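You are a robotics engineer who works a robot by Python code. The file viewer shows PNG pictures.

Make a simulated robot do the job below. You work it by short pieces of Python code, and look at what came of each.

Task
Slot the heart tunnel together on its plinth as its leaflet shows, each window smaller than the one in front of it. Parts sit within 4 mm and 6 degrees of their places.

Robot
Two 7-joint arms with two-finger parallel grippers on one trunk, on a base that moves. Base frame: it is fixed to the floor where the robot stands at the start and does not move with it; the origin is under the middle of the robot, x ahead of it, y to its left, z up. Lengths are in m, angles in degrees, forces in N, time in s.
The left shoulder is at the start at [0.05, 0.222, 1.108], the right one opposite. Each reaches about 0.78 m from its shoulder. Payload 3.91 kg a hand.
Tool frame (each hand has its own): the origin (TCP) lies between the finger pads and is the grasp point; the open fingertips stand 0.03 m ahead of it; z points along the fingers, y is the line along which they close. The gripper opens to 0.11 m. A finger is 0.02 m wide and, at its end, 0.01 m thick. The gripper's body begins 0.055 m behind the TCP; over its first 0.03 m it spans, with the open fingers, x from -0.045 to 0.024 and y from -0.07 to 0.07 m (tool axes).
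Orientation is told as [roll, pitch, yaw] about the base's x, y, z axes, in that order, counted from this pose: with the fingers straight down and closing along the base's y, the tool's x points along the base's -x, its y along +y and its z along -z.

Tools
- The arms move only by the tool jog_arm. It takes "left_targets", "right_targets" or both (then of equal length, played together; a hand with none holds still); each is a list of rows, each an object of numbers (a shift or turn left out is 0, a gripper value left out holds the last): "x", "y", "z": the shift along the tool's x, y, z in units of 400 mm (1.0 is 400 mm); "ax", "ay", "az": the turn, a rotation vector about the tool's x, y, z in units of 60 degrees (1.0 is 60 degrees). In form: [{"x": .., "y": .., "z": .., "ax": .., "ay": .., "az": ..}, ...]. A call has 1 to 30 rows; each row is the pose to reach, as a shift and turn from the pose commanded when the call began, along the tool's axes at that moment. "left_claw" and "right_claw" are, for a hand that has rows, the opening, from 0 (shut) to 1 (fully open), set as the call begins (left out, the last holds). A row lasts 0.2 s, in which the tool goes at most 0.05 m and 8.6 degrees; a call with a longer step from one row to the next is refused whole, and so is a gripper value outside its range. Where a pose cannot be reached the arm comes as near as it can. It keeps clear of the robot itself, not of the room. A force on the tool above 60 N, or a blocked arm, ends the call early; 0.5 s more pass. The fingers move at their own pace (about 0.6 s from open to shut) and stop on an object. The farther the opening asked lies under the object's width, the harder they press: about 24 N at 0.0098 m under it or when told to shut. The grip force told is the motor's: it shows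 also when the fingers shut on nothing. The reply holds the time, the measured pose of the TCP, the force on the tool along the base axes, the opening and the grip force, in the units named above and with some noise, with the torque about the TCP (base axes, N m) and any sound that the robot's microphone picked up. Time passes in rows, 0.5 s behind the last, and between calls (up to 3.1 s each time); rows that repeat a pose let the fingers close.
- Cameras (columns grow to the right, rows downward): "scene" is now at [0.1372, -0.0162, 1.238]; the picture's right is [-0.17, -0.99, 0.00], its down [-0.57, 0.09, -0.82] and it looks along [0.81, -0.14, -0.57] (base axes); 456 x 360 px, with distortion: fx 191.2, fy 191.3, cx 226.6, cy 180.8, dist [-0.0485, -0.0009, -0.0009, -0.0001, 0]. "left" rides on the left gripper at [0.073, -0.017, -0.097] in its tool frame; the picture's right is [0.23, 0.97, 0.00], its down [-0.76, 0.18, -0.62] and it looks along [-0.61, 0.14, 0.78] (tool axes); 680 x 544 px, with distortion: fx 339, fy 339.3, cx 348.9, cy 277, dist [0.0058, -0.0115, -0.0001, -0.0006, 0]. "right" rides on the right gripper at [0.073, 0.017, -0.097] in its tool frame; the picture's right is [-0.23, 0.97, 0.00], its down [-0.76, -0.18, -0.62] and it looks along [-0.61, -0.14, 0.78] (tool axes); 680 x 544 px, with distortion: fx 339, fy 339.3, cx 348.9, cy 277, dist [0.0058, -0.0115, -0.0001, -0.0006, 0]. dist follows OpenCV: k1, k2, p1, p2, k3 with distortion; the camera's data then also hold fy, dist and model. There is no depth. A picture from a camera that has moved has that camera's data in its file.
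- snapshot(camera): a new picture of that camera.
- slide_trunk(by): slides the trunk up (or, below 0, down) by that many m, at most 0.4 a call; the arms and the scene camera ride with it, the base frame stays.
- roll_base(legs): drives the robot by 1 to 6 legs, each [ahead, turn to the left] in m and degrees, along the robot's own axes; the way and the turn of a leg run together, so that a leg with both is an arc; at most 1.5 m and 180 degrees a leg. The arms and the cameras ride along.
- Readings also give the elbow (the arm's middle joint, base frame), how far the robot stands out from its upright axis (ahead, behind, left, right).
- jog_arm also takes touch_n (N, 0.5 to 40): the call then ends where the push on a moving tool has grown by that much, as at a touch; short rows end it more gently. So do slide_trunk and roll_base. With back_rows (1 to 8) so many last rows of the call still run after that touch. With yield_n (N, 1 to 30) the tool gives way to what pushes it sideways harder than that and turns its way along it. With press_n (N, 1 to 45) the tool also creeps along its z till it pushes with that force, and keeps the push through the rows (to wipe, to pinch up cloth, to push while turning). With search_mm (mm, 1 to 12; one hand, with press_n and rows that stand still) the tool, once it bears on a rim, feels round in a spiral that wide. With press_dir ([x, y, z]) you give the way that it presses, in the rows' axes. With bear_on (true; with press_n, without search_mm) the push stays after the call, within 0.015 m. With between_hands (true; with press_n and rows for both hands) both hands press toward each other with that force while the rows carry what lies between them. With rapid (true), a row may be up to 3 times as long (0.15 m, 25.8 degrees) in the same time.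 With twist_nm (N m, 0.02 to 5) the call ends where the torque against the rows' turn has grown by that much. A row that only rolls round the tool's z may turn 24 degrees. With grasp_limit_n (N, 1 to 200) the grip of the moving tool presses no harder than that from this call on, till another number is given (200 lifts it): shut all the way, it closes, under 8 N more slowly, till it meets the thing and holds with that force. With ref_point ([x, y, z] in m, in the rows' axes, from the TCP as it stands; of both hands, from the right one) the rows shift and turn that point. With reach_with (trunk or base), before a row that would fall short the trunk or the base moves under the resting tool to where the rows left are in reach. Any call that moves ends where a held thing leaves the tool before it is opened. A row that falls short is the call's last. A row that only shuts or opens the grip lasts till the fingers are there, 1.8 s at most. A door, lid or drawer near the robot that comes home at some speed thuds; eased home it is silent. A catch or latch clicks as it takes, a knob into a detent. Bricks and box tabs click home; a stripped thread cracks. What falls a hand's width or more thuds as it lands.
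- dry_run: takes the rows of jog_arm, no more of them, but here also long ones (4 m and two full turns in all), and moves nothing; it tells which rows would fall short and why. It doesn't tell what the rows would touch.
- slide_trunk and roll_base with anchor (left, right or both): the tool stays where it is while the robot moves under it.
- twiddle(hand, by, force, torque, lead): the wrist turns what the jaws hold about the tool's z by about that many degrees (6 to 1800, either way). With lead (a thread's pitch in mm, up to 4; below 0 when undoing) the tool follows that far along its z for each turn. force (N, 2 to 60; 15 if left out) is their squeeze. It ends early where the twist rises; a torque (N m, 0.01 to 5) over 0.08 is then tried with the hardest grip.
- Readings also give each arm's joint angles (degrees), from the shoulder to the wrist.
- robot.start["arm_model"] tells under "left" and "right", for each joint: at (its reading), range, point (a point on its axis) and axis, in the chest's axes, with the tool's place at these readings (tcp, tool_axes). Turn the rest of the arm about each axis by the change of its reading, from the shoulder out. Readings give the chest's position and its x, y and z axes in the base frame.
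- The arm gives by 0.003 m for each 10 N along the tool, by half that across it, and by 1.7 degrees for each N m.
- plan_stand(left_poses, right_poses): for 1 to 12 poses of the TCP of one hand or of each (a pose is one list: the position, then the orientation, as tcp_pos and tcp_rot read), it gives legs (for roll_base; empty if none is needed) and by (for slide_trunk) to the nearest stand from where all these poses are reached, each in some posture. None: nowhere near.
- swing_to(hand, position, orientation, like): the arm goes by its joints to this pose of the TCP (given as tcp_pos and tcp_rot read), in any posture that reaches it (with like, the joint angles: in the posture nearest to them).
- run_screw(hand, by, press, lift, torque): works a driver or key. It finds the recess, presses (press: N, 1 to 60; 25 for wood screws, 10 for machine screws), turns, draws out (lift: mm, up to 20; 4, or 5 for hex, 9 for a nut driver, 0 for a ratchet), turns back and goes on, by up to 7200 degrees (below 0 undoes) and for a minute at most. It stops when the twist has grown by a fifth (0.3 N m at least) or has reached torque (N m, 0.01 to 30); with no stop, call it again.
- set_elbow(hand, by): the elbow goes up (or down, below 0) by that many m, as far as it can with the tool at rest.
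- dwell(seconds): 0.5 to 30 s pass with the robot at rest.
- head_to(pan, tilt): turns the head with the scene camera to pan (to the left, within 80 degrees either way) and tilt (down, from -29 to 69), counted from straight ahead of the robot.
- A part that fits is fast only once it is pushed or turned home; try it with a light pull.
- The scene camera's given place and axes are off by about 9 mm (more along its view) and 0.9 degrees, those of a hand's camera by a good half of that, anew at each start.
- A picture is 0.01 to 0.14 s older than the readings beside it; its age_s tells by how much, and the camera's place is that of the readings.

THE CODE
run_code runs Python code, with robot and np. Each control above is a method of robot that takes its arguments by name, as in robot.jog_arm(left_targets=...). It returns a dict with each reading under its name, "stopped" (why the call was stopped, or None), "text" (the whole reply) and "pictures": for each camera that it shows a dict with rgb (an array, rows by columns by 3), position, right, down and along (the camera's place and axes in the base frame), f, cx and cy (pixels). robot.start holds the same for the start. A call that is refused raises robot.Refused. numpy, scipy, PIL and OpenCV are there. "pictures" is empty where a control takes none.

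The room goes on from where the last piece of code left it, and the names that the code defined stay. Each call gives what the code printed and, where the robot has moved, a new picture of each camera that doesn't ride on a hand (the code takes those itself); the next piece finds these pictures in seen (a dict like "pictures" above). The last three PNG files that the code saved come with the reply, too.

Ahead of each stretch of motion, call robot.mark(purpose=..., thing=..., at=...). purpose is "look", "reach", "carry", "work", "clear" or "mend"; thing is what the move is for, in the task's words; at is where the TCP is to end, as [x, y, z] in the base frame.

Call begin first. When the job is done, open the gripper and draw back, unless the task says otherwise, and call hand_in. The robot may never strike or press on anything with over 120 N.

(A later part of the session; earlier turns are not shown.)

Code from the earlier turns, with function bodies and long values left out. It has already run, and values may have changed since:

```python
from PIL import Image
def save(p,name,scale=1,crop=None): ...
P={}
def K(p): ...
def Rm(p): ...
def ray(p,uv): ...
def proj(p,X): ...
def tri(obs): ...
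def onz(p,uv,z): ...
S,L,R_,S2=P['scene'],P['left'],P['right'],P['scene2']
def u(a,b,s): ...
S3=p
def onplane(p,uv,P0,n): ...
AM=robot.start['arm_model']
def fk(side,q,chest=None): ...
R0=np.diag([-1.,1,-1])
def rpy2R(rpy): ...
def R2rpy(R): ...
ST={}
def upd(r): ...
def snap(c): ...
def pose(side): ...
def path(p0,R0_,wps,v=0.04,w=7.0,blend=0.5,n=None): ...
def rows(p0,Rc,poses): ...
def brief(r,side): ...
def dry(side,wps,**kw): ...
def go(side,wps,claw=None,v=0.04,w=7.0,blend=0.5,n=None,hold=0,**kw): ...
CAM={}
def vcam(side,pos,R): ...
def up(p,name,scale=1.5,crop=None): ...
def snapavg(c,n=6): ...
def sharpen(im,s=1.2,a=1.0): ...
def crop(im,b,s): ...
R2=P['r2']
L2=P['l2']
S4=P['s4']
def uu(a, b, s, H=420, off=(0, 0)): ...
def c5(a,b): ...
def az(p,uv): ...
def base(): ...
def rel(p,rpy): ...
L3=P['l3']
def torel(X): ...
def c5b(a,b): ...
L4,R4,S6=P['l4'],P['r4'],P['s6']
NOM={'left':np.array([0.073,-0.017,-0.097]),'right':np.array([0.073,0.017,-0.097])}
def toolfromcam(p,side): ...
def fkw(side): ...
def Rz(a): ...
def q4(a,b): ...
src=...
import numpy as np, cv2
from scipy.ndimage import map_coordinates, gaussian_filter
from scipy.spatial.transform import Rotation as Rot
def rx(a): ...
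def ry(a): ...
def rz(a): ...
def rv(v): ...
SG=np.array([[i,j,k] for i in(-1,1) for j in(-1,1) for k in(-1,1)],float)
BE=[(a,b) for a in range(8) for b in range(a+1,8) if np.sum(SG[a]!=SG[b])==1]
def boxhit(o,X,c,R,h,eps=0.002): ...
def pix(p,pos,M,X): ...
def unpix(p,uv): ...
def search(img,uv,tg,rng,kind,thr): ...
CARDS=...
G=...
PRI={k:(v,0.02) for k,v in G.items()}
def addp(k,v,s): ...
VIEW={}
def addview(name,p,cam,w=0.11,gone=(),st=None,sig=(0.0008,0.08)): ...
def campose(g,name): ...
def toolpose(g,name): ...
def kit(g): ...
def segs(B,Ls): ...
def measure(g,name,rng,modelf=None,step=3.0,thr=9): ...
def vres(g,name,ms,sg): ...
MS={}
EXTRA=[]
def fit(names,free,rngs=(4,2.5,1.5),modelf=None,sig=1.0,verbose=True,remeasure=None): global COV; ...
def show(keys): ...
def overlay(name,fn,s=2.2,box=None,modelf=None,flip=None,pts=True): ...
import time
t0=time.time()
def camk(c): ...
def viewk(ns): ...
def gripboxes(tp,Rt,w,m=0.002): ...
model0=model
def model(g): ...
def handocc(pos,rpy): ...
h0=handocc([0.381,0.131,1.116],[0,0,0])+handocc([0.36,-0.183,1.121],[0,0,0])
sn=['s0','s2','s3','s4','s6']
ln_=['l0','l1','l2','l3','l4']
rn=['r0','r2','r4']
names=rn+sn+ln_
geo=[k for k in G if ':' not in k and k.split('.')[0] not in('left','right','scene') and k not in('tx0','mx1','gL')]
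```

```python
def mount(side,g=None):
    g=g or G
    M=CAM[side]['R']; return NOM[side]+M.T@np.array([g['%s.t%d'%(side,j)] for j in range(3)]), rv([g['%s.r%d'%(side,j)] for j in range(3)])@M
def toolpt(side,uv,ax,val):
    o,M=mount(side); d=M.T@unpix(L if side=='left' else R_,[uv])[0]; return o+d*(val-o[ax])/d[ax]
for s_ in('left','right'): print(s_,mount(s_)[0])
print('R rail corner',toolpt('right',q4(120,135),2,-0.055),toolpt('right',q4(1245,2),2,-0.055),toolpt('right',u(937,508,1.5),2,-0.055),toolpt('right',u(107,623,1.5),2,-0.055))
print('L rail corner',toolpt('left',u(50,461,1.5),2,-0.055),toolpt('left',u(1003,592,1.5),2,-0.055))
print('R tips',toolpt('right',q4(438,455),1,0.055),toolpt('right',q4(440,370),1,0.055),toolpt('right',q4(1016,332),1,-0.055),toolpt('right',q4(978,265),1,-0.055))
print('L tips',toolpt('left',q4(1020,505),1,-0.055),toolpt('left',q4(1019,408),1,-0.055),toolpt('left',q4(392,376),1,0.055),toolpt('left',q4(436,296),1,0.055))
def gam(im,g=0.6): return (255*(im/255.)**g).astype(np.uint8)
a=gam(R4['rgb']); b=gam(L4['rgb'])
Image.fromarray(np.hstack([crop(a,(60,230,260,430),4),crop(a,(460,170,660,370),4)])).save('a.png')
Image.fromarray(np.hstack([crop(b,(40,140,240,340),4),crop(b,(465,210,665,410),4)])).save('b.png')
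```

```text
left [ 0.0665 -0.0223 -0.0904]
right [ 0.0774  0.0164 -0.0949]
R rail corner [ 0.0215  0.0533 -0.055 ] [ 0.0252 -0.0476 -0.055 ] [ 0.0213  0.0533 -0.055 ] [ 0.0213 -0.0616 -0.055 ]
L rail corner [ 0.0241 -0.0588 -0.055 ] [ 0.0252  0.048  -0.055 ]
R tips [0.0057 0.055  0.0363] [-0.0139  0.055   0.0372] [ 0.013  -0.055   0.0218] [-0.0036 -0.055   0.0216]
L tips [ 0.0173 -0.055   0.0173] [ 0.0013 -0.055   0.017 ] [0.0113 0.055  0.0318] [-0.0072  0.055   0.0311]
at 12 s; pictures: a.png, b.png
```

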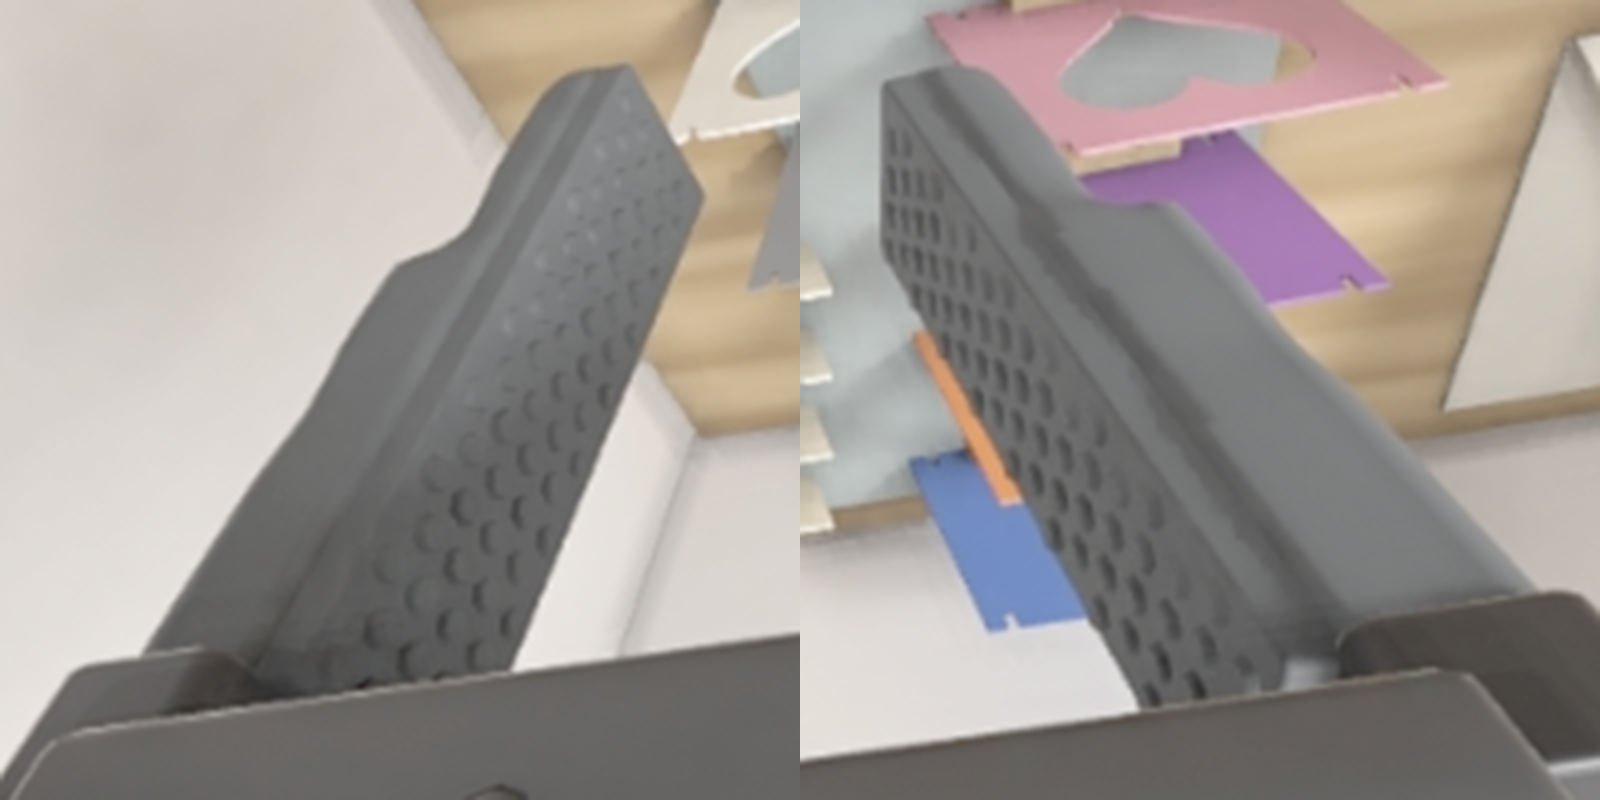

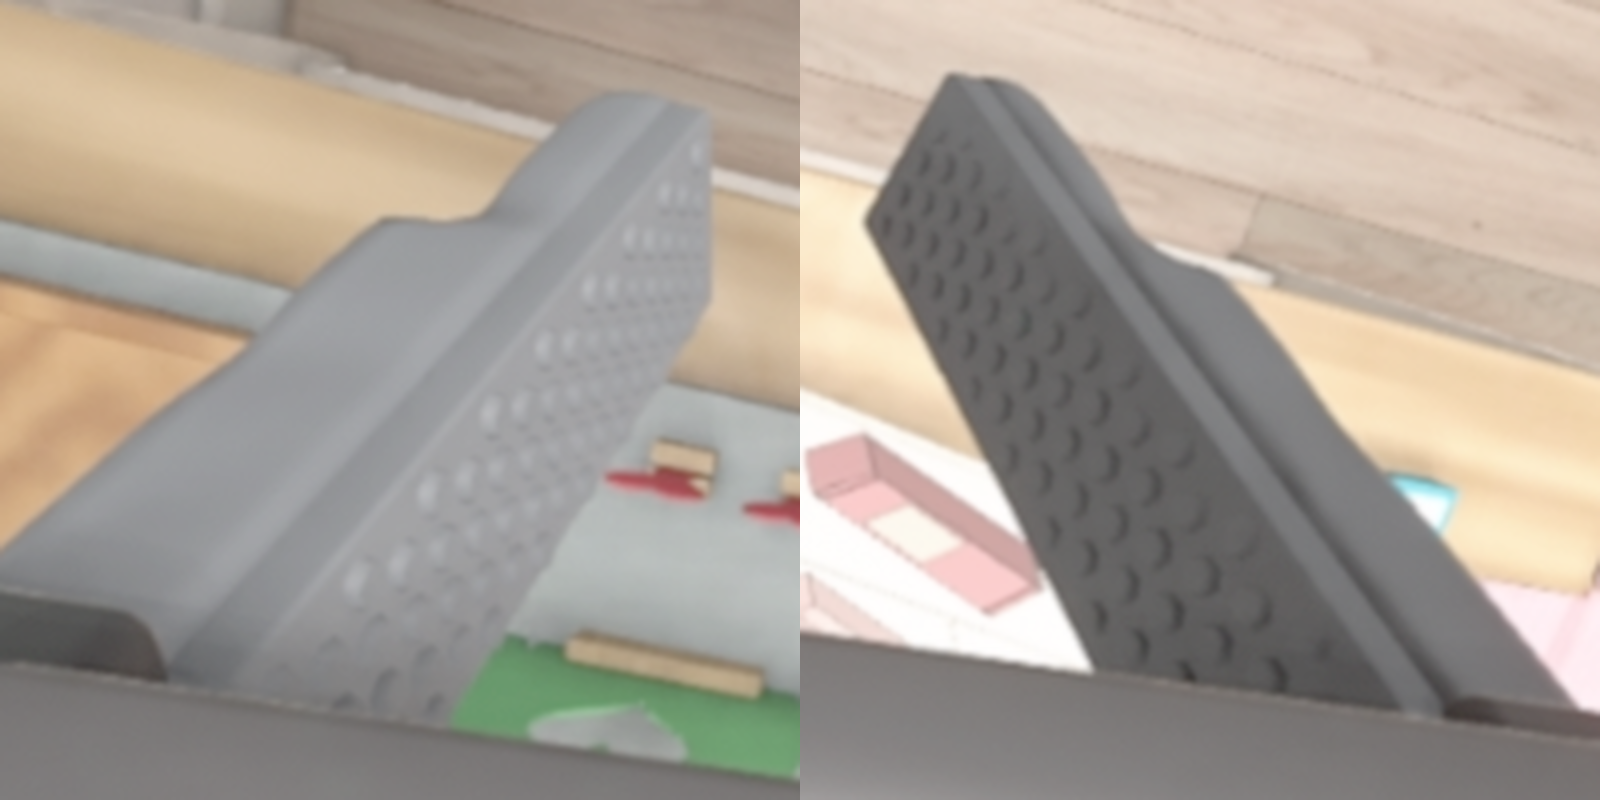

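```python
def cr(a,b,s,o): return ((a+.5)/s-.5+o[0],(b+.5)/s-.5+o[1])
FT={'right':[(cr(628,62,4,(60,230)),1,-1),(cr(706,196,4,(60,230)),-1,-1),(cr(81,82,4,(460,170)),1,1),(cr(81,255,4,(460,170)),-1,1)],
    'left':[(cr(711,109,4,(40,140)),1,-1),(cr(711,298,4,(40,140)),-1,-1),(cr(150,69,4,(465,210)),1,1),(cr(63,220,4,(465,210)),-1,1)]}
addp('fw',0.01,0.001);addp('fz',0.03,0.0005);addp('fy',0.055,0.0004)
def fingres(g):
    out=[]
    for s_ in FT:
        o,M=mount(s_,g); p=L if s_=='left' else R_
        X=np.array([[a*g['fw'],b*g['fy'],g['fz']] for _,a,b in FT[s_]])
        out.append((pix(p,o,M,X)-np.array([q for q,_,_ in FT[s_]])).ravel()/0.5)
    return np.concatenate(out)
EXTRA[:]=[fingres]
print(fingres(G)*.5)
for k,v in dict(pL=.216,pW=.14,pH=.02,gS=.102,cw=.124,ch=.110,rL=.196).items(): PRI[k]=(v,0.0004)
geo+=['fw','fz','fy']
fit(names,geo+camk('right')+camk('left')+camk('scene')+viewk(names),rngs=(2,1.5))
show(geo); show(camk('right')+camk('left')+camk('scene')); print(fingres(G)*.5); show(viewk(rn+ln_))
for s_ in('left','right'): print(s_,mount(s_)[0])
print('R rail corner',toolpt('right',u(937,508,1.5),2,-0.055),toolpt('right',u(107,623,1.5),2,-0.055))
print('L rail corner',toolpt('left',u(50,461,1.5),2,-0.055),toolpt('left',u(1003,592,1.5),2,-0.055))
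for q in [(160,68),(290,198),(375,205),(480,340),(735,590)]: print('R +y finger back',toolpt('right',cr(*q,4,(460,170)),0,0.009))
```

```text
[ 9.6286 -1.7051  9.1471 -0.6775  5.2107 -0.6688  4.4683 -1.0483  9.1526
  9.082   8.9868  9.0475 -1.0175  6.3828 -1.3055  6.4691]
{'r0': (417, 0.15), 'r2': (1015, 0.11), 'r4': (1071, 0.14), 's0': (451, 0.14), 's2': (448, 0.16), 's3': (506, 0.16), 's4': (702, 0.15), 's6': (667, 0.14), 'l0': (215, 0.16), 'l1': (26, 0.11), 'l2': (136, 0.1), 'l3': (25, 0.06), 'l4': (67, 0.08)}
kx=655.62(0.67)  ky=-109.06(0.54)  kz=826.62(0.97)  kyaw=2.57(0.09)  myaw=0.02(0.06)  mx0=-124.90(0.20)  my0=-279.57(0.45)  my1=279.50(0.36)  mt=5.07(0.78)  pL=216.00(0.28)  pW=140.08(0.20)  pH=20.23(0.25)  gS=101.88(0.20)  cw=123.63(0.22)  ch=110.01(0.26)  ct=2.65(0.22)  rL=196.03(0.31)  rH=36.90(0.59)  tH=36.47(0.74)  rt=2.99(0.29)  tx1=335.69(1.50)  ty0=-410.25(1.03)  tyaw=0.37(0.12)  wx=355.90(16.14)  wy=-431.85(12.61)  green.x=-14.60(0.33)  green.y=204.62(0.27)  green.yaw=-0.06(0.15)  green.tilt=0.56(0.20)  pink.x=60.91(0.55)  pink.y=205.23(0.48)  pink.yaw=0.26(0.35)  pink.tilt=2.38(0.32)  purple.x=136.30(0.98)  purple.y=204.72(0.43)  purple.yaw=-0.19(0.43)  purple.tilt=1.89(0.51)  orange.x=213.36(0.77)  orange.y=204.32(0.54)  orange.yaw=0.41(0.42)  orange.tilt=2.16(0.29)  blue.x=289.14(0.76)  blue.y=205.01(0.48)  blue.yaw=0.15(0.27)  blue.tilt=1.43(0.34)  yellow.x=-14.50(0.37)  yellow.y=-206.24(0.33)  yellow.yaw=0.23(0.17)  yellow.tilt=2.04(0.21)  white.x=61.83(0.80)  white.y=-205.46(0.38)  white.yaw=-0.34(0.29)  white.tilt=1.89(0.44)  grey.x=137.22(0.68)  grey.y=-205.58(0.38)  grey.yaw=-0.26(0.30)  grey.tilt=2.34(0.39)  red.x=213.50(0.92)  red.y=-205.49(0.43)  red.yaw=0.04(0.38)  red.tilt=1.98(0.54)  teal.x=289.11(1.23)  teal.y=-205.26(0.52)  teal.yaw=0.16(0.47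)  teal.tilt=1.28(0.67)  rail1.x=154.18(0.65)  rail1.y=-0.13(0.36)  rail1.yaw=0.07(0.21)  rail1.tilt=0.68(1.24)  rail2.x=200.69(0.83)  rail2.y=-0.23(0.43)  rail2.yaw=0.13(0.23)  rail2.tilt=-1.48(1.37)  rail3.x=245.55(1.08)  rail3.y=-0.09(0.44)  rail3.yaw=0.02(0.23)  rail3.tilt=-0.16(1.64)  rail4.x=284.70(1.35)  rail4.y=0.19(0.58)  rail4.yaw=-0.02(0.29)  rail4.tilt=0.39(1.80)  fw=9.68(0.10)  fz=29.77(0.47)  fy=55.46(0.31)
right.t0=1.58(0.26)  right.t1=-5.17(0.38)  right.t2=0.74(0.82)  right.r0=0.27(0.09)  right.r1=0.15(0.08)  right.r2=-0.01(0.07)  left.t0=-5.13(0.30)  left.t1=2.97(0.45)  left.t2=11.99(0.77)  left.r0=-0.47(0.13)  left.r1=-0.10(0.10)  left.r2=-0.42(0.06)  scene.t0=-7.46(0.88)  scene.t1=1.71(0.84)  scene.t2=-9.21(0.92)  scene.r0=0.11(0.07)  scene.r1=0.28(0.07)  scene.r2=0.34(0.07)
[ 0.1118  0.1124 -0.0514  0.2806  0.1869  0.384  -0.1561 -0.8686 -0.2163
 -0.3342  0.4206  0.3537 -0.0844 -0.1418 -0.2084  0.2728]
r0:t0=-0.12(0.54)  r0:t1=-0.29(0.58)  r0:t2=0.12(0.55)  r0:r0=-0.00(0.06)  r0:r1=0.03(0.06)  r0:r2=-0.04(0.05)  r2:t0=0.21(0.47)  r2:t1=0.45(0.51)  r2:t2=-0.48(0.47)  r2:r0=-0.02(0.05)  r2:r1=-0.01(0.06)  r2:r2=0.03(0.05)  r4:t0=0.02(0.54)  r4:t1=-0.79(0.56)  r4:t2=0.60(0.49)  r4:r0=0.04(0.06)  r4:r1=-0.04(0.06)  r4:r2=-0.04(0.05)  l0:t0=-0.12(0.57)  l0:t1=0.20(0.59)  l0:t2=-0.09(0.59)  l0:r0=0.01(0.06)  l0:r1=0.00(0.07)  l0:r2=0.04(0.06)  l1:t0=-0.27(0.74)  l1:t1=-0.01(0.80)  l1:t2=-0.31(0.74)  l1:r0=0.02(0.08)  l1:r1=0.05(0.07)  l1:r2=-0.02(0.08)  l2:t0=-0.44(0.68)  l2:t1=0.03(0.70)  l2:t2=-0.20(0.71)  l2:r0=0.02(0.07)  l2:r1=0.02(0.07)  l2:r2=-0.04(0.07)  l3:t0=0.53(0.61)  l3:t1=0.02(0.80)  l3:t2=0.14(0.78)  l3:r0=-0.01(0.08)  l3:r1=-0.04(0.07)  l3:r2=0.03(0.07)  l4:t0=-0.12(0.65)  l4:t1=-0.04(0.67)  l4:t2=0.05(0.71)  l4:r0=-0.01(0.07)  l4:r1=0.01(0.07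)  l4:r2=0.01(0.07)
left [ 0.0623 -0.0198 -0.0895]
right [ 0.0761  0.0194 -0.0932]
R rail corner [ 0.0224  0.0547 -0.055 ] [ 0.0222 -0.0555 -0.055 ]
L rail corner [ 0.0213 -0.0553 -0.055 ] [ 0.0224  0.0484 -0.055 ]
R +y finger back [0.009  0.0631 0.0309]
R +y finger back [0.009  0.0648 0.0049]
R +y finger back [0.009  0.0699 0.0017]
R +y finger back [ 0.009   0.0688 -0.0164]
R +y finger back [ 0.009   0.0701 -0.0407]
at 12 s; pictures: none, as the robot has not moved
```

```python
def cal(name):
    p=dict(VIEW[name]['p']); pos,M=campose(G,name); p.update(position=pos,right=M[0],down=M[1],along=M[2]); return p
ko,Rk=kit(G); Rt_=Rk@rz(G['tyaw'])
# cross-sections of the bench: rays projected along the bench's length
def sect(name,uv):
    o,d=ray(cal(name),uv); o=Rt_.T@o; d=Rt_.T@d; return o[[0,2]],d[[0,2]]/np.linalg.norm(d[[0,2]])
def tri2(obs):
    A=np.zeros((2,2));b=np.zeros(2)
    for n,uv in obs:
        o,d=sect(n,uv);M=np.eye(2)-np.outer(d,d);A+=M;b+=M@o
    return np.linalg.solve(A,b)
Image.fromarray(np.hstack([crop(sharpen(S3['rgb']),(255,125,300,225),9),crop(sharpen(R_['rgb']),(280,100,360,250),6),crop(sharpen(S['rgb']),(255,215,300,315),9)])).save('a.png')
print('table edge',tri2([('r0',u(600,275,1.5)),('r4',q4(1000,790))]), (Rt_.T@onz(cal('r4'),q4(1000,790),G['kz']-0.005)))
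print('bottom shelf',[Rt_.T@onz(cal('l3'),q4(900,448),z) for z in (0.1,0.14,0.43,0.62)])
print('knee',[torel(onz(cal('l4'),q4(*a),0.5)) for a in [(803,583),(878,600),(1040,650),(1110,668)]])
print('knee low',[tri([(cal('l3'),q4(*a)),(cal('s4'),c5b(*b))]) for a,b in [((818,520),(532,197)),((1165,612),(968,201))]])
print('base in bench axes',Rt_.T@base()[0])
```

```text
table edge [0.4621 0.8078] [ 0.4621 -0.3252  0.8216]
bottom shelf [array([0.4679, 0.0517, 0.1   ]), array([0.4664, 0.0564, 0.14  ]), array([0.4556, 0.0908, 0.43  ]), array([0.4485, 0.1133, 0.62  ])]
knee [array([0.1174, 0.1567, 0.5   ]), array([0.1218, 0.0781, 0.5   ]), array([ 0.1186, -0.0864,  0.5   ]), array([ 0.1204, -0.1539,  0.5   ])]
knee low [(array([0.3596, 0.1746, 0.4566]), [0.5, 0.5]), (array([ 0.3795, -0.1525,  0.4414]), [0.1, 0.1])]
base in bench axes [ 0.1807 -0.0062  0.    ]
at 12 s; pictures: a.png
```

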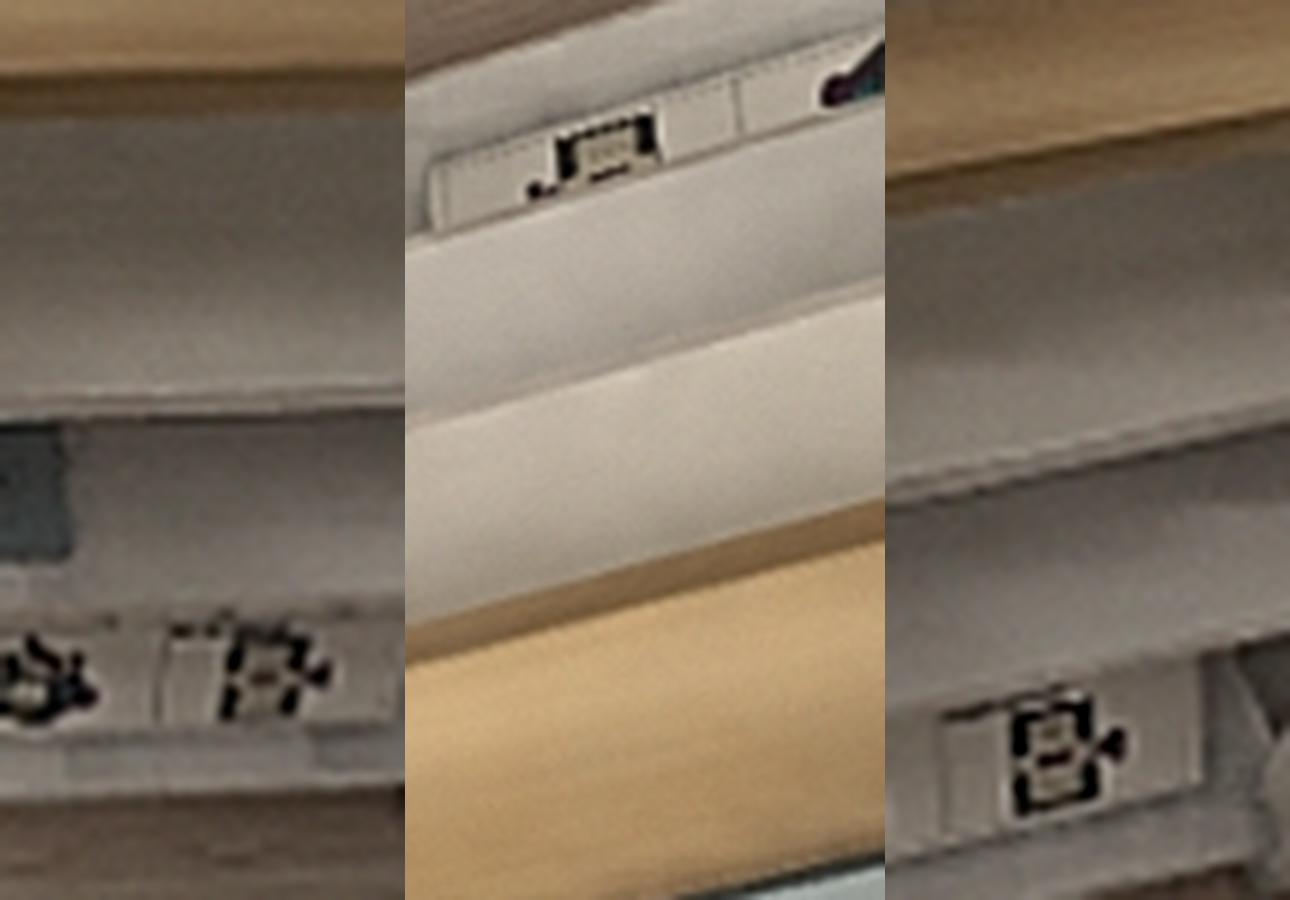

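```python
for nm,a,b,c in [('table top edge',(200,70),(240,603),(200,142)),('table low edge',(200,118),(240,560),(200,178)),('shelf1 low',(200,418),(240,347),(200,465)),('shelf2 low',(200,618),(240,172),(200,677)),('shelf3 low',(200,795),(150,28),(200,850))]:
    print(nm,tri2([('s3',cr(*a,9,(255,125))),('r0',cr(*b,6,(280,100))),('s0',cr(*c,9,(255,215)))]))
def KW(x,y,z): 
    ko,Rk=kit(G); return ko+Rk@np.array([x,y,z],float)
def KR(yaw,roll=0,pitch=0):
    ko,Rk=kit(G); return Rk@rx(roll)@ry(pitch)@rz(yaw)@R0
def asif(stand,p,R):
    t,Rb=base(); Rs=rz(stand[2]); return t+Rb@Rs.T@(p-np.array([stand[0],stand[1],0])),Rb@Rs.T@R
for stand in [(0.315,0.008,-3),(0.315,0.008,3),(0.315,0.008,9)]:
    print('STAND',stand)
    for side,nm,p,R in [('left','blue',KW(.288,.205,.122),KR(90)),('left','orange',KW(.215,.205,.122),KR(90)),('right','teal',KW(.288,-.205,.122),KR(-90)),('right','rail2',KW(.2,0,.05),KR(-90)),('right','rail4',KW(.288,0,.056),KR(-90)),('right','white place',KW(-.081,0,.145),KR(-90)),('left','pink place',KW(-.063,0,.145),KR(90))]:
        pp,RR=asif(stand,p,R); p0,Rc=pose(side)
        r=robot.dry_run(**{side+'_targets':rows(p0,Rc,[(pp+[0,0,0.05],RR),(pp,RR)])}); print('  ',nm,r['text'][:230])
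```

```text
table top edge [0.4516 0.817 ]
table low edge [0.4508 0.7977]
shelf1 low [0.4804 0.5632]
shelf2 low [0.4828 0.3444]
shelf3 low [0.4567 0.1475]
STAND (0.315, 0.008, -3)
   blue every row is in reach
   orange every row is in reach
   teal right hand would fall short: row 1, 2 (row 1: the arm is stretched; short by 0.028 m and 6.0 degrees; no clear posture reaches the last pose from here; it does with the base 0.1 m ahead and 0.0 to the left; it does with the tool t
   rail2 every row is in reach
   rail4 right hand would fall short: row 1, 2 (row 1: the arm is stretched; short by 0.033 m and 6.0 degrees; no clear posture reaches the last pose from here; it does with the base 0.1 m ahead and 0.0 to the left; it does with the tool t
   white place every row is in reach
   pink place every row is in reach
STAND (0.315, 0.008, 3)
   blue left hand would fall short: row 1, 2 (row 1: the arm is stretched; short by 0.016 m and 3.0 degrees; no clear posture reaches the last pose from here; it does with the base 0.1 m ahead and 0.0 to the left; it does with the tool tu
   orange every row is in reach
   teal right hand would fall short: row 2 (row 2: the arm is stretched; short by 0.04 m and 0.0 degrees; the last pose is in reach with the trunk moved by -0.05 m; with reach_with the robot looks for a place from which the rows are in re
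   rail2 every row is in reach
   rail4 right hand would fall short: row 1, 2 (row 1: the arm is stretched; short by 0.005 m and 1.0 degrees; the last pose is in reach with the trunk moved by -0.1 m; with reach_with the robot looks for a place from which the rows are in
   white place every row is in reach
   pink place every row is in reach
STAND (0.315, 0.008, 9)
   blue left hand would fall short: row 1, 2 (row 1: the arm is stretched; short by 0.046 m and 8.0 degrees; no clear posture reaches the last pose from here; it does with the base 0.1 m ahead and 0.0 to the left; it does with the tool tu
   orange every row is in reach
   teal every row is in reach
   rail2 every row is in reach
   rail4 every row is in reach
   white place right hand would fall short: row 1, 2 (row 1: joint 4 at its end (1 is at the shoulder); short by 0.042 m and 16.0 degrees; the last pose is in reach with the trunk moved by -0.2 m; with reach_with the robot looks for a place from
   pink place left hand would fall short: row 1 (row 1: the arm would meet the robot's body; short by 0.005 m and 1.0 degrees; another posture of the arm reaches the last pose; with reach_with the robot looks for a place from which the rows are
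at 12 s; pictures: scene
```

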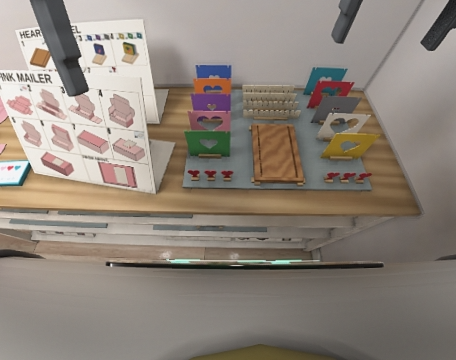

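```python
robot.mark(purpose="reach",thing="first bottom comb",at=[0.665,-0.20,1.24])
r=upd(robot.roll_base(legs=[[0.135,-6.2]])); print(r['text'])
def look(name,cam,gone=None,n=4):
    p=snapavg(cam,n); P[name]=p
    addview(name,p,cam,w=ST.get(cam+'_gripper_width',0.11),gone=GONE if gone is None else gone,st=dict(ST)); return p
GONE=set()
look('r5','right'); look('l5','left'); VIEW['l5']['skip']={'tback','corner','tright'}
fit(['r5','l5'],viewk(['r5','l5']),rngs=(4,2,1.5)); show(viewk(['r5','l5']))
overlay('r5','a.png',pts=False); overlay('l5','b.png',pts=False)
```

```text
clock: 13.5
left_tcp_pos: [0.4315, 0.2284, 1.2408]
left_tcp_rot: [0.0, 24.7, 6.0]
left_contact_force: [-0.8, 0.5, 0.3]
left_torque: [0.01, 0.01, 0.0]
left_gripper_width: 0.11
left_grip_force: 0.1
left_joint angles: [141.3, 52.1, -113.3, 114.8, -32.8, 106.5, -115.2]
left_elbow: [0.3318, 0.4601, 1.3772]
right_tcp_pos: [0.5474, -0.1587, 1.2418]
right_tcp_rot: [0.0, 0.1, 3.2]
right_contact_force: [-0.2, -0.7, -0.5]
right_torque: [-0.03, -0.02, 0.0]
right_gripper_width: 0.1097
right_grip_force: 0.0
right_joint angles: [107.4, 45.3, -69.9, 108.9, -65.8, 115.5, -108.6]
right_elbow: [0.4617, -0.3997, 1.298]
trunk travel left (down, up): [-0.468, 0.014]
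robot x, y, heading: [0.1808, 0.0031, 3.2]
stands out: [0.405, 0.293, 0.514, 0.488]
chest position: [0.1785, 0.0045, 1.2263]
chest axes: [[0.9984, 0.056, 0.0], [-0.056, 0.9984, 0.0], [0.0, 0.0, 1.0]]
head pan, tilt: [0.0, 61.9]
stops so far: 1
stopped in leg 1: the robot was blocked (the scanner: something stands in the base's way); the commanded pose is now the measured one
{'r5': (1072, 0.14), 'l5': (69, 0.08)}
r5:t0=-0.05(0.33)  r5:t1=-0.78(0.42)  r5:t2=0.69(0.26)  r5:r0=0.03(0.04)  r5:r1=-0.05(0.04)  r5:r2=-0.04(0.02)  l5:t0=-0.05(0.59)  l5:t1=-0.30(0.62)  l5:t2=0.07(0.67)  l5:r0=-0.03(0.06)  l5:r1=0.00(0.06)  l5:r2=-0.00(0.06)
at 14 s; pictures: scene, a.png, b.png
```

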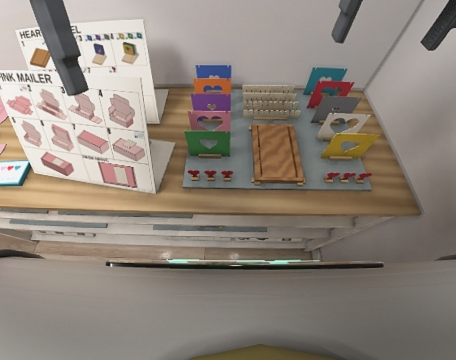

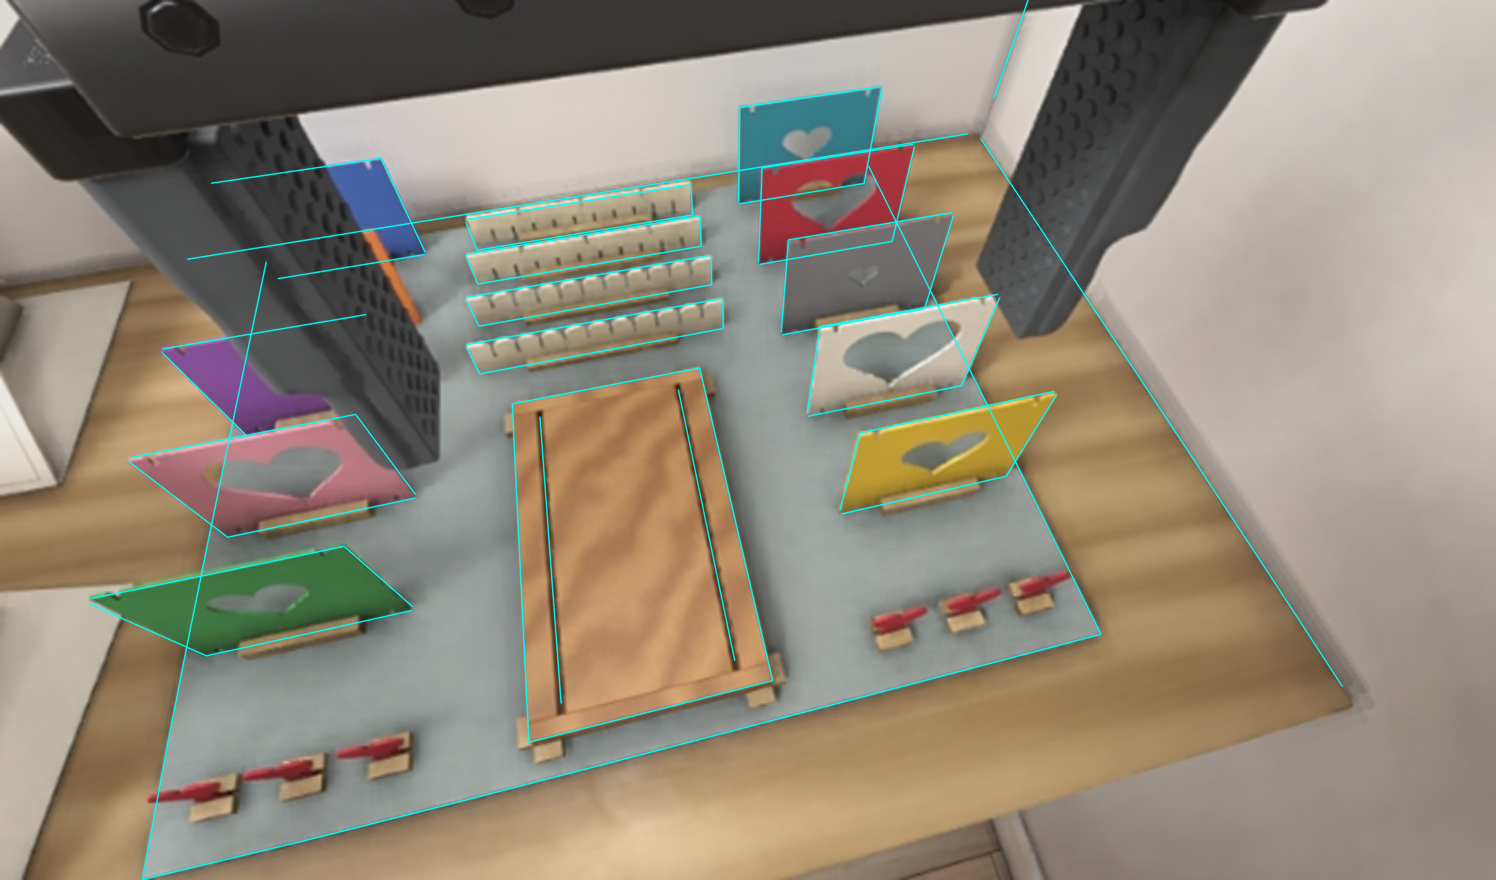

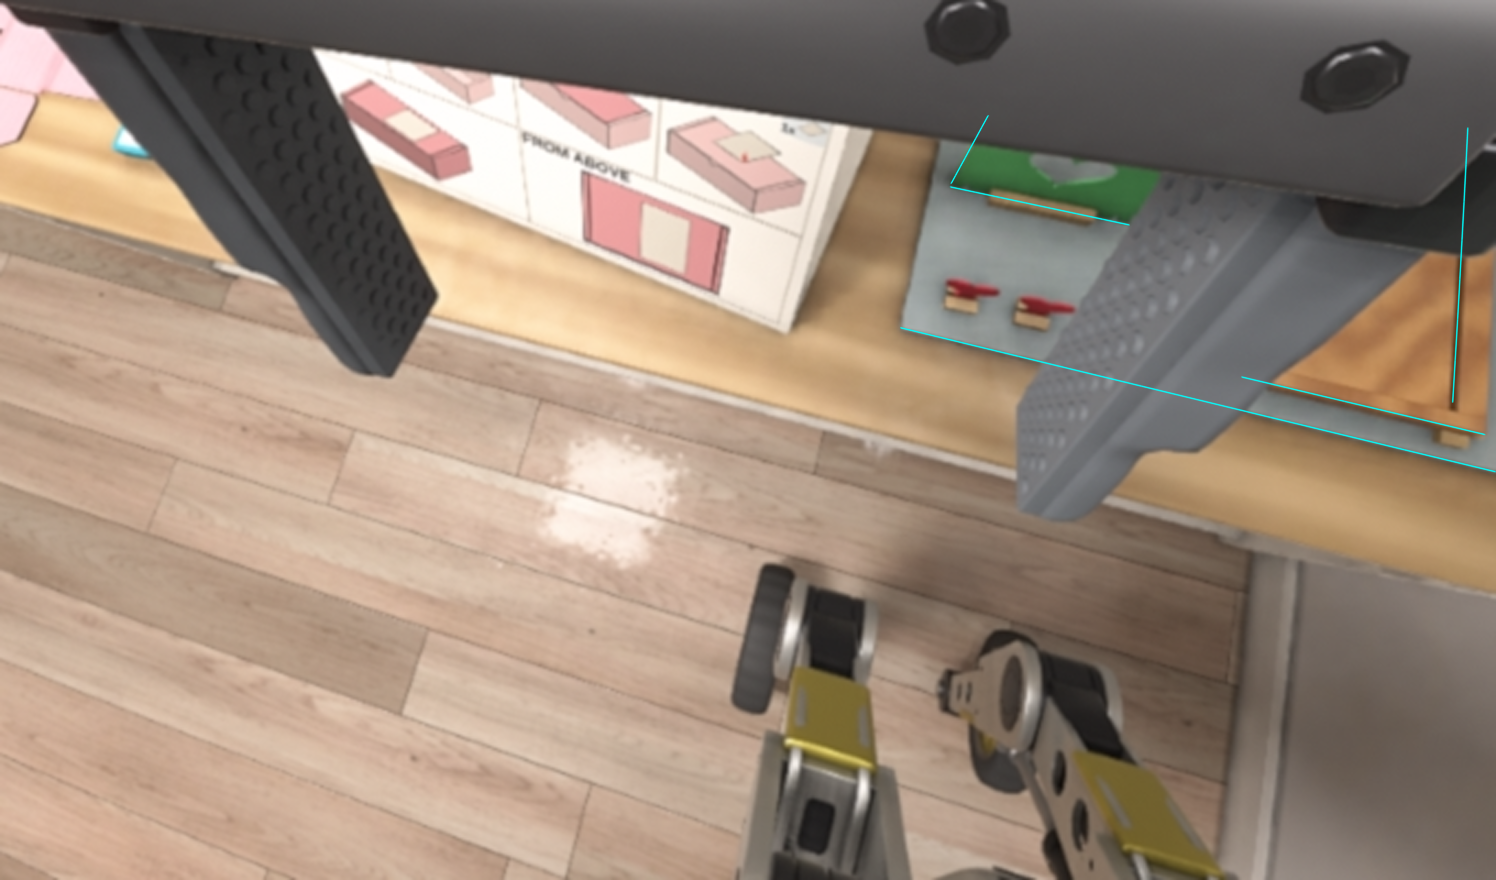

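```python
for n in('r5','l5'): VIEW.pop(n)
robot.mark(purpose="reach",thing="first bottom comb",at=[0.63,-0.154,1.24])
r=upd(robot.roll_base(legs=[[0.085,0]])); print(r['text'])
```

```text
clock: 15.4
left_tcp_pos: [0.4315, 0.2284, 1.2409]
left_tcp_rot: [0.0, 24.7, 6.0]
left_contact_force: [-0.3, 0.6, 0.1]
left_torque: [-0.03, -0.01, 0.01]
left_gripper_width: 0.11
left_grip_force: 0.0
left_joint angles: [141.4, 52.1, -113.3, 114.8, -32.8, 106.5, -115.2]
left_elbow: [0.3318, 0.4601, 1.3772]
right_tcp_pos: [0.548, -0.1578, 1.2407]
right_tcp_rot: [0.0, 0.1, 3.2]
right_contact_force: [0.7, 0.2, 0.0]
right_torque: [0.01, -0.01, -0.02]
right_gripper_width: 0.1097
right_grip_force: 0.2
right_joint angles: [107.4, 45.3, -69.9, 108.9, -65.8, 115.5, -108.6]
right_elbow: [0.4617, -0.3997, 1.298]
trunk travel left (down, up): [-0.468, 0.014]
robot x, y, heading: [0.1808, 0.0031, 3.2]
stands out: [0.405, 0.293, 0.514, 0.488]
chest position: [0.1785, 0.0045, 1.2263]
chest axes: [[0.9984, 0.056, 0.0], [-0.056, 0.9984, 0.0], [0.0, 0.0, 1.0]]
head pan, tilt: [0.0, 61.9]
stops so far: 2
stopped in leg 1: the robot was blocked (the scanner: something stands in the base's way); the commanded pose is now the measured one
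at 15 s; pictures: scene
```

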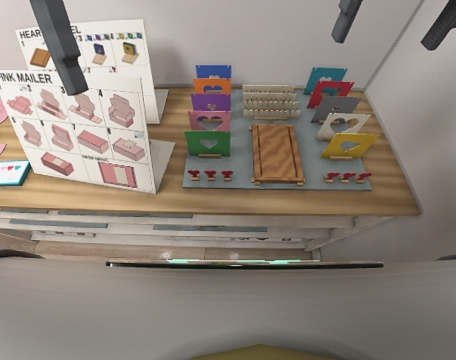

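```python
from scipy.optimize import least_squares
def ik(side,pos,Rt,q0,elb=None,lim=True):
    rg=np.array(AM[side]['range'])
    def f(q):
        p,R,pts=fk(side,q); e=np.r_[(p-pos)*1000,np.degrees(Rot.from_matrix(R.T@Rt).as_rotvec())*3,(q-q0)*0.002]
        if elb is not None: e=np.r_[e,(pts[3]-elb)*10]
        return e
    s=least_squares(f,np.clip(q0,rg[:,0]+.1,rg[:,1]-.1),bounds=(rg[:,0],rg[:,1]),max_nfev=60)
    return s.x,np.linalg.norm(s.fun[:6])
def swivels(side,pos,Rt):
    """closed-form sweep of the elbow's swivel; chest axes. returns feasible (angle,q,elbow)"""
    sg=1 if side=='left' else -1
    S0=np.array([0.05,0.2222*sg,0]); Wr=pos-0.19*Rt[:,2]; d=np.linalg.norm(Wr-S0)
    a,b=0.2983,0.2887
    if d>a+b-0.001: return d,[]
    uv=(Wr-S0)/d; l=(a*a-b*b+d*d)/(2*d); h=np.sqrt(a*a-l*l)
    e1=np.array([0,0,1.])-uv*uv[2];e1/=np.linalg.norm(e1); e2=np.cross(uv,e1)*(-sg)   # up, outward
    q4=np.degrees(np.pi-np.arccos((a*a+b*b-d*d)/(2*a*b)))+7.8
    rg=np.array(AM[side]['range']); out=[]
    for ang in range(-180,180,10):
        E=S0+uv*l+h*(np.cos(np.radians(ang))*e1+np.sin(np.radians(ang))*e2)
        ua=(E-S0)/a; fa=(Wr-E)/b; n=fa-ua*(fa@ua); n/=np.linalg.norm(n)
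        ax=ua*np.cos(0.067)-n*np.sin(0.067)
        for br in(0,1):
            q2=np.degrees(np.arcsin(np.clip(sg*ax[1],-1,1))); q1=np.degrees(np.arctan2(ax[0],-ax[2]))
            if br: q2=180-q2;q1=(q1+360)%360-180
            best=None
            _,_,p0=fk(side,[q1,q2,0,q4,0,0,0]); _,_,p1=fk(side,[q1,q2,90,q4,0,0,0])
            def pr(v): v=v-S0; return v-ax*(v@ax)
            q3=np.degrees(np.arctan2(pr(Wr)@pr(p1[5]),pr(Wr)@pr(p0[5])))
            _,Ra,_=fk(side,[q1,q2,q3,q4,0,0,0]); E_=Rot.from_matrix(Ra.T@Rt).as_euler('ZYZ',degrees=True)
            for w in ([E_[0],E_[1],E_[2]],[E_[0]+180,-E_[1],E_[2]+180]):
                w=(np.array(w)*WS[side]+180)%360-180; q=np.r_[q1,q2,q3,q4,w]
                if np.all(q>rg[:,0]+2) and np.all(q<rg[:,1]-2): out.append((ang,br,q,E))
    return d,out
WS={}
for side in('left','right'):
    _,Ra,_=fk(side,[0,0,0,30,0,0,0]); ws=[]
    for j,axi in((4,2),(5,1),(6,2)):
        q=[0,0,0,30,0,0,0];q[j]=10; ws.append(np.sign(Rot.from_matrix(Ra.T@fk(side,q)[1]).as_rotvec()[axi]))
    WS[side]=np.array(ws)
print(WS)
def chestpose(theta,zc,p,R):
    t,_=base(); Rs=rz(G['kyaw']+theta); return Rs.T@(p-np.array([t[0]-0.001,t[1],zc])),Rs.T@R
KEY=dict(rail1=(KW(.155,0,.05),KR(-90)),railL=(KW(0,.051,.06),KR(0)),railR=(KW(0,-.051,.06),KR(0)),railL180=(KW(0,.051,.06),KR(180)),grey=(KW(.14,-.205,.122),KR(-90)),p10=(KW(.081,0,.145),KR(-90)),p10h=(KW(.081,0,.2),KR(-90)),purple=(KW(.14,.205,.122),KR(-90)),blue=(KW(.288,.205,.122),KR(-90)),teal=(KW(.288,-.205,.122),KR(-90,-25)),green=(KW(-.012,.205,.122),KR(-90)),yellow=(KW(-.012,-.205,.122),KR(-90)),p4=(KW(-.027,0,.145),KR(-90)),rail4=(KW(.29,0,.056),KR(-90)),topR=(KW(0,-.051,.17),KR(0)))
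def summ(o):
    s=[]
    for br in(0,1):
        for sgn in(1,-1):
            a=[x[0] for x in o if x[1]==br and np.sign(x[2][5])==sgn]
            if a:
                runs=np.split(np.array(a),np.where(np.diff(a)>10)[0]+1); s.append('b%d%s:'%(br,'+' if sgn>0 else '-')+','.join('%d..%d'%(r[0],r[-1]) for r in runs))
    return ' '.join(s)
for th,zc in((55,1.226),(55,1.15)):
    print(th,zc)
    for k,(p,R) in KEY.items():
        d,o=swivels('right',*chestpose(th,zc,p,R)); print('  ',k,round(d,3),summ(o))
```

```text
{'left': array([-1., -1., -1.]), 'right': array([ 1., -1.,  1.])}
55 1.226
   rail1 0.447 b0+:-160..0,30..30,80..160 b0-:-160..-10,30..30,80..160 b1+:-20..80,120..130 b1-:-20..-10,10..80,120..130
   railL 0.3 b0+:-140..-10,10..30,90..140 b0-:-140..-10,10..30,90..140 b1+:-10..-10,10..120 b1-:-10..-10,10..120
   railR 0.315 b0+:-140..-10,100..140 b0-:-140..0,100..140 b1+:-30..-10,10..90 b1-:-30..90
   railL180 0.3 b0+:-140..-10,10..30,90..140 b0-:-140..30,90..140 b1+:-10..-10,10..120 b1-:-10..120
   grey 0.48 b0+:-140..-10,110..140 b0-:-140..-20,110..140 b1+:-40..140 b1-:-40..-20,20..140
   p10 0.35 b0+:-120..10,100..120 b0-:-120..-10,10..10,100..120 b1+:0..120 b1-:10..120
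   p10h 0.344 b0+:-110..0,110..110 b0-:-110..-10,110..110 b1+:10..110 b1-:10..110
   purple 0.439 b0+:-130..-30,70..130 b0-:-130..-30,70..130 b1+:20..60 b1-:20..60
   blue 0.577 b0+:-160..-40,40..160 b0-:-180..-40,40..170
   teal 0.583 b0+:-180..-50,30..130 b0-:-180..-50,30..170
   green 0.306 b0+:-40..-40,80..120 b0-:-40..-40 b1+:30..70 b1-:40..70
   yellow 0.364 b0+:-100..-40,120..120 b0-:-120..-20,120..120 b1+:-50..-40,-10..40 b1-:-50..-10,10..40
   p4 0.246 b0+:-120..-110,-10..0,110..120 b0-:-120..-10,110..120 b1+:10..110 b1-:10..110
   rail4 0.573 b0+:-160..-40,40..160 b0-:-180..-40,40..170
   topR 0.28 b0+:-110..-10,110..110 b0-:-110..-10,110..110 b1+:10..110 b1-:10..110
55 1.15
   rail1 0.426 b0+:-130..20,100..130 b0-:-130..-10,10..20,100..130 b1+:-20..130 b1-:-20..-10,10..130
   railL 0.27 b0+:-120..-10,10..10,100..120 b0-:-120..-10,10..10,100..120 b1+:10..120 b1-:10..120
   railR 0.287 b0+:-120..0,110..120 b0-:-120..-10,110..120 b1+:-10..100 b1-:-10..-10,10..100
   railL180 0.27 b0+:-120..10,100..120 b0-:-120..-10,10..10,100..120 b1+:10..120 b1-:10..120
   grey 0.473 b0+:-120..-10,120..120 b0-:-120..-20,120..120 b1+:-60..120 b1-:-60..-20,20..120
   p10 0.344 b0+:-110..0,110..110 b0-:-110..-10,110..110 b1+:20..110 b1-:20..110
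   p10h 0.35 b0+:-110..-10 b0-:-110..-20 b1+:40..110 b1-:40..110
   purple 0.43 b0+:-120..-20,80..120 b0-:-120..-20,80..120 b1+:20..80 b1-:20..80
   blue 0.57 b0+:-160..-30,50..160 b0-:-180..-30,50..170
   teal 0.575 b0+:-180..-10,80..130 b0-:-180..-50,80..170 b1+:-20..70 b1-:0..70
   green 0.294 b0+:-40..-40,90..110 b0-:-40..-40 b1+:30..80
   yellow 0.353 b0+:-110..-60,-20..-20 b0-:-110..-20 b1+:-60..-60,-20..0 b1-:-60..-10
   p4 0.238 b0+:-60..-10 b0-:-110..-10 b1+:50..110 b1-:50..110
   rail4 0.557 b0+:-160..-20,60..160 b0-:-180..-20,60..170 b1+:0..40 b1-:20..40
   topR 0.28 b0+:-110..-10 b0-:-110..-10 b1+:70..110 b1-:70..110
at 15 s; pictures: none, as the robot has not moved
```

```python
def dryseq(side,seq,theta=None):
    p0,Rc=pose(side); t,_=base(); ps=[]
    for p,R in seq:
        ps.append(asif((t[0],t[1],G['kyaw']+theta),p,R) if theta is not None else (p,R))
    r=robot.dry_run(**{side+'_targets':rows(p0,Rc,ps)}); print(r['text'][:420])
def kp(x,y,z,yaw=-90,roll=0,pitch=0): return (KW(x,y,z),KR(yaw,roll,pitch))
seq=[kp(.02,.02,.14),kp(.155,0,.09),kp(.155,0,.052),kp(.155,0,.10),kp(0.0,.051,.11,0),kp(0,.051,.055,0),kp(0,.051,.11,0),kp(.2,0,.1),kp(.2,0,.052),kp(.2,0,.12),kp(0,-.051,.12,0),kp(0,-.051,.055,0),kp(0,-.051,.17,0),kp(.14,-.205,.17),kp(.14,-.205,.122),kp(.14,-.205,.19),kp(.081,0,.19),kp(.081,0,.14),kp(.081,0,.2),kp(.14,.205,.17),kp(.14,.205,.122),kp(.14,.205,.19),kp(.063,0,.19),kp(.063,0,.14)]
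dryseq('right',seq,32)
seq=[kp(.02,.02,.2),kp(-.012,.205,.17),kp(-.012,.205,.122),kp(-.012,.205,.19),kp(.009,0,.19),kp(.009,0,.14),kp(.009,0,.19),kp(-.012,-.205,.17),kp(-.012,-.205,.122),kp(-.012,-.205,.19),kp(-.009,0,.19),kp(-.009,0,.14),kp(-.009,0,.19),kp(.213,.205,.17),kp(.213,.205,.122),kp(.213,.205,.19),kp(-.027,0,.19),kp(.213,-.205,.17),kp(.213,-.205,.122),kp(-.081,0,.19),kp(-.081,0,.14),kp(-.081,0,.2),kp(.245,0,.2),kp(.245,0,.056)]
dryseq('right',seq,32); dryseq('right',seq,35)
seq=[kp(.02,.02,.2),kp(.288,.205,.17),kp(.288,.205,.122),kp(.288,.205,.15),kp(.22,.05,.24),kp(.045,0,.27),kp(.045,0,.14),kp(.045,0,.2),kp(.288,-.205,.17,-90,-25),kp(.288,-.205,.122,-90,-25),kp(.288,-.205,.15,-90,-25),kp(.22,-.05,.24,-90,-25),kp(.027,0,.27,-90,-25),kp(.027,0,.14,-90,-25)]
dryseq('right',seq,55);dryseq('right',seq,60)
```

```text
every row is in reach
every row is in reach
every row is in reach
every row is in reach
every row is in reach
at 15 s; pictures: scene
```

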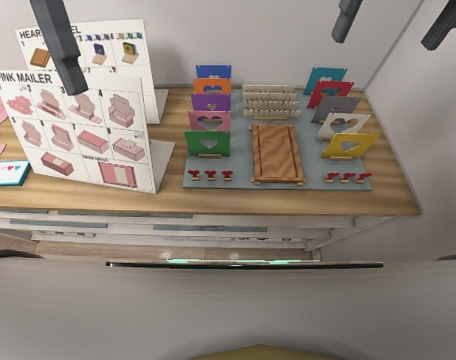

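```python
robot.mark(purpose="reach",thing="first bottom comb",at=[0.58,0.06,1.24])
r=upd(robot.roll_base(legs=[[0,31.4]])); print(r['text'])
if not r['stopped']:
    r=upd(robot.head_to(pan=-42,tilt=48))
    look('r5','right'); look('s7','scene'); VIEW['s7']['occ']=handocc(ST['right_tcp_pos'],ST['right_tcp_rot'])
    fit(['r5','s7'],viewk(['r5','s7']),rngs=(5,3,1.5)); show(viewk(['r5','s7']))
    overlay('r5','a.png',pts=False); overlay('s7','b.png',3,pts=False)
```

```text
clock: 17.5
left_tcp_pos: [0.2782, 0.3272, 1.2393]
left_tcp_rot: [-0.1, 24.7, 37.5]
left_contact_force: [0.2, -0.2, -0.7]
left_torque: [-0.02, 0.0, 0.01]
left_gripper_width: 0.11
left_grip_force: 0.1
left_joint angles: [141.3, 52.2, -113.2, 114.8, -32.8, 106.5, -115.2]
left_elbow: [0.0709, 0.4757, 1.373]
right_tcp_pos: [0.5777, 0.0576, 1.2402]
right_tcp_rot: [0.0, 0.0, 34.7]
right_contact_force: [-0.7, 0.1, -0.7]
right_torque: [-0.03, 0.03, 0.02]
right_gripper_width: 0.1097
right_grip_force: 0.0
right_joint angles: [107.4, 45.3, -69.9, 108.9, -65.8, 115.5, -108.7]
right_elbow: [0.6304, -0.1919, 1.3021]
trunk travel left (down, up): [-0.468, 0.014]
robot x, y, heading: [0.1806, 0.0006, 34.5]
stands out: [0.405, 0.293, 0.514, 0.489]
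chest position: [0.1787, 0.0043, 1.2263]
chest axes: [[0.8219, 0.5696, 0.0], [-0.5696, 0.8219, 0.0003], [0.0002, -0.0003, 1.0]]
head pan, tilt: [0.0, 61.9]
stops so far: 2
{'r5': (1012, 0.2), 's7': (581, 0.13)}
r5:t0=0.91(0.35)  r5:t1=0.68(0.43)  r5:t2=0.36(0.29)  r5:r0=0.14(0.04)  r5:r1=0.04(0.04)  r5:r2=-0.05(0.02)  s7:t0=-0.08(0.52)  s7:t1=0.04(0.57)  s7:t2=0.19(0.59)  s7:r0=-0.00(0.05)  s7:r1=0.01(0.05)  s7:r2=0.02(0.04)
at 19 s; pictures: scene, a.png, b.png
```

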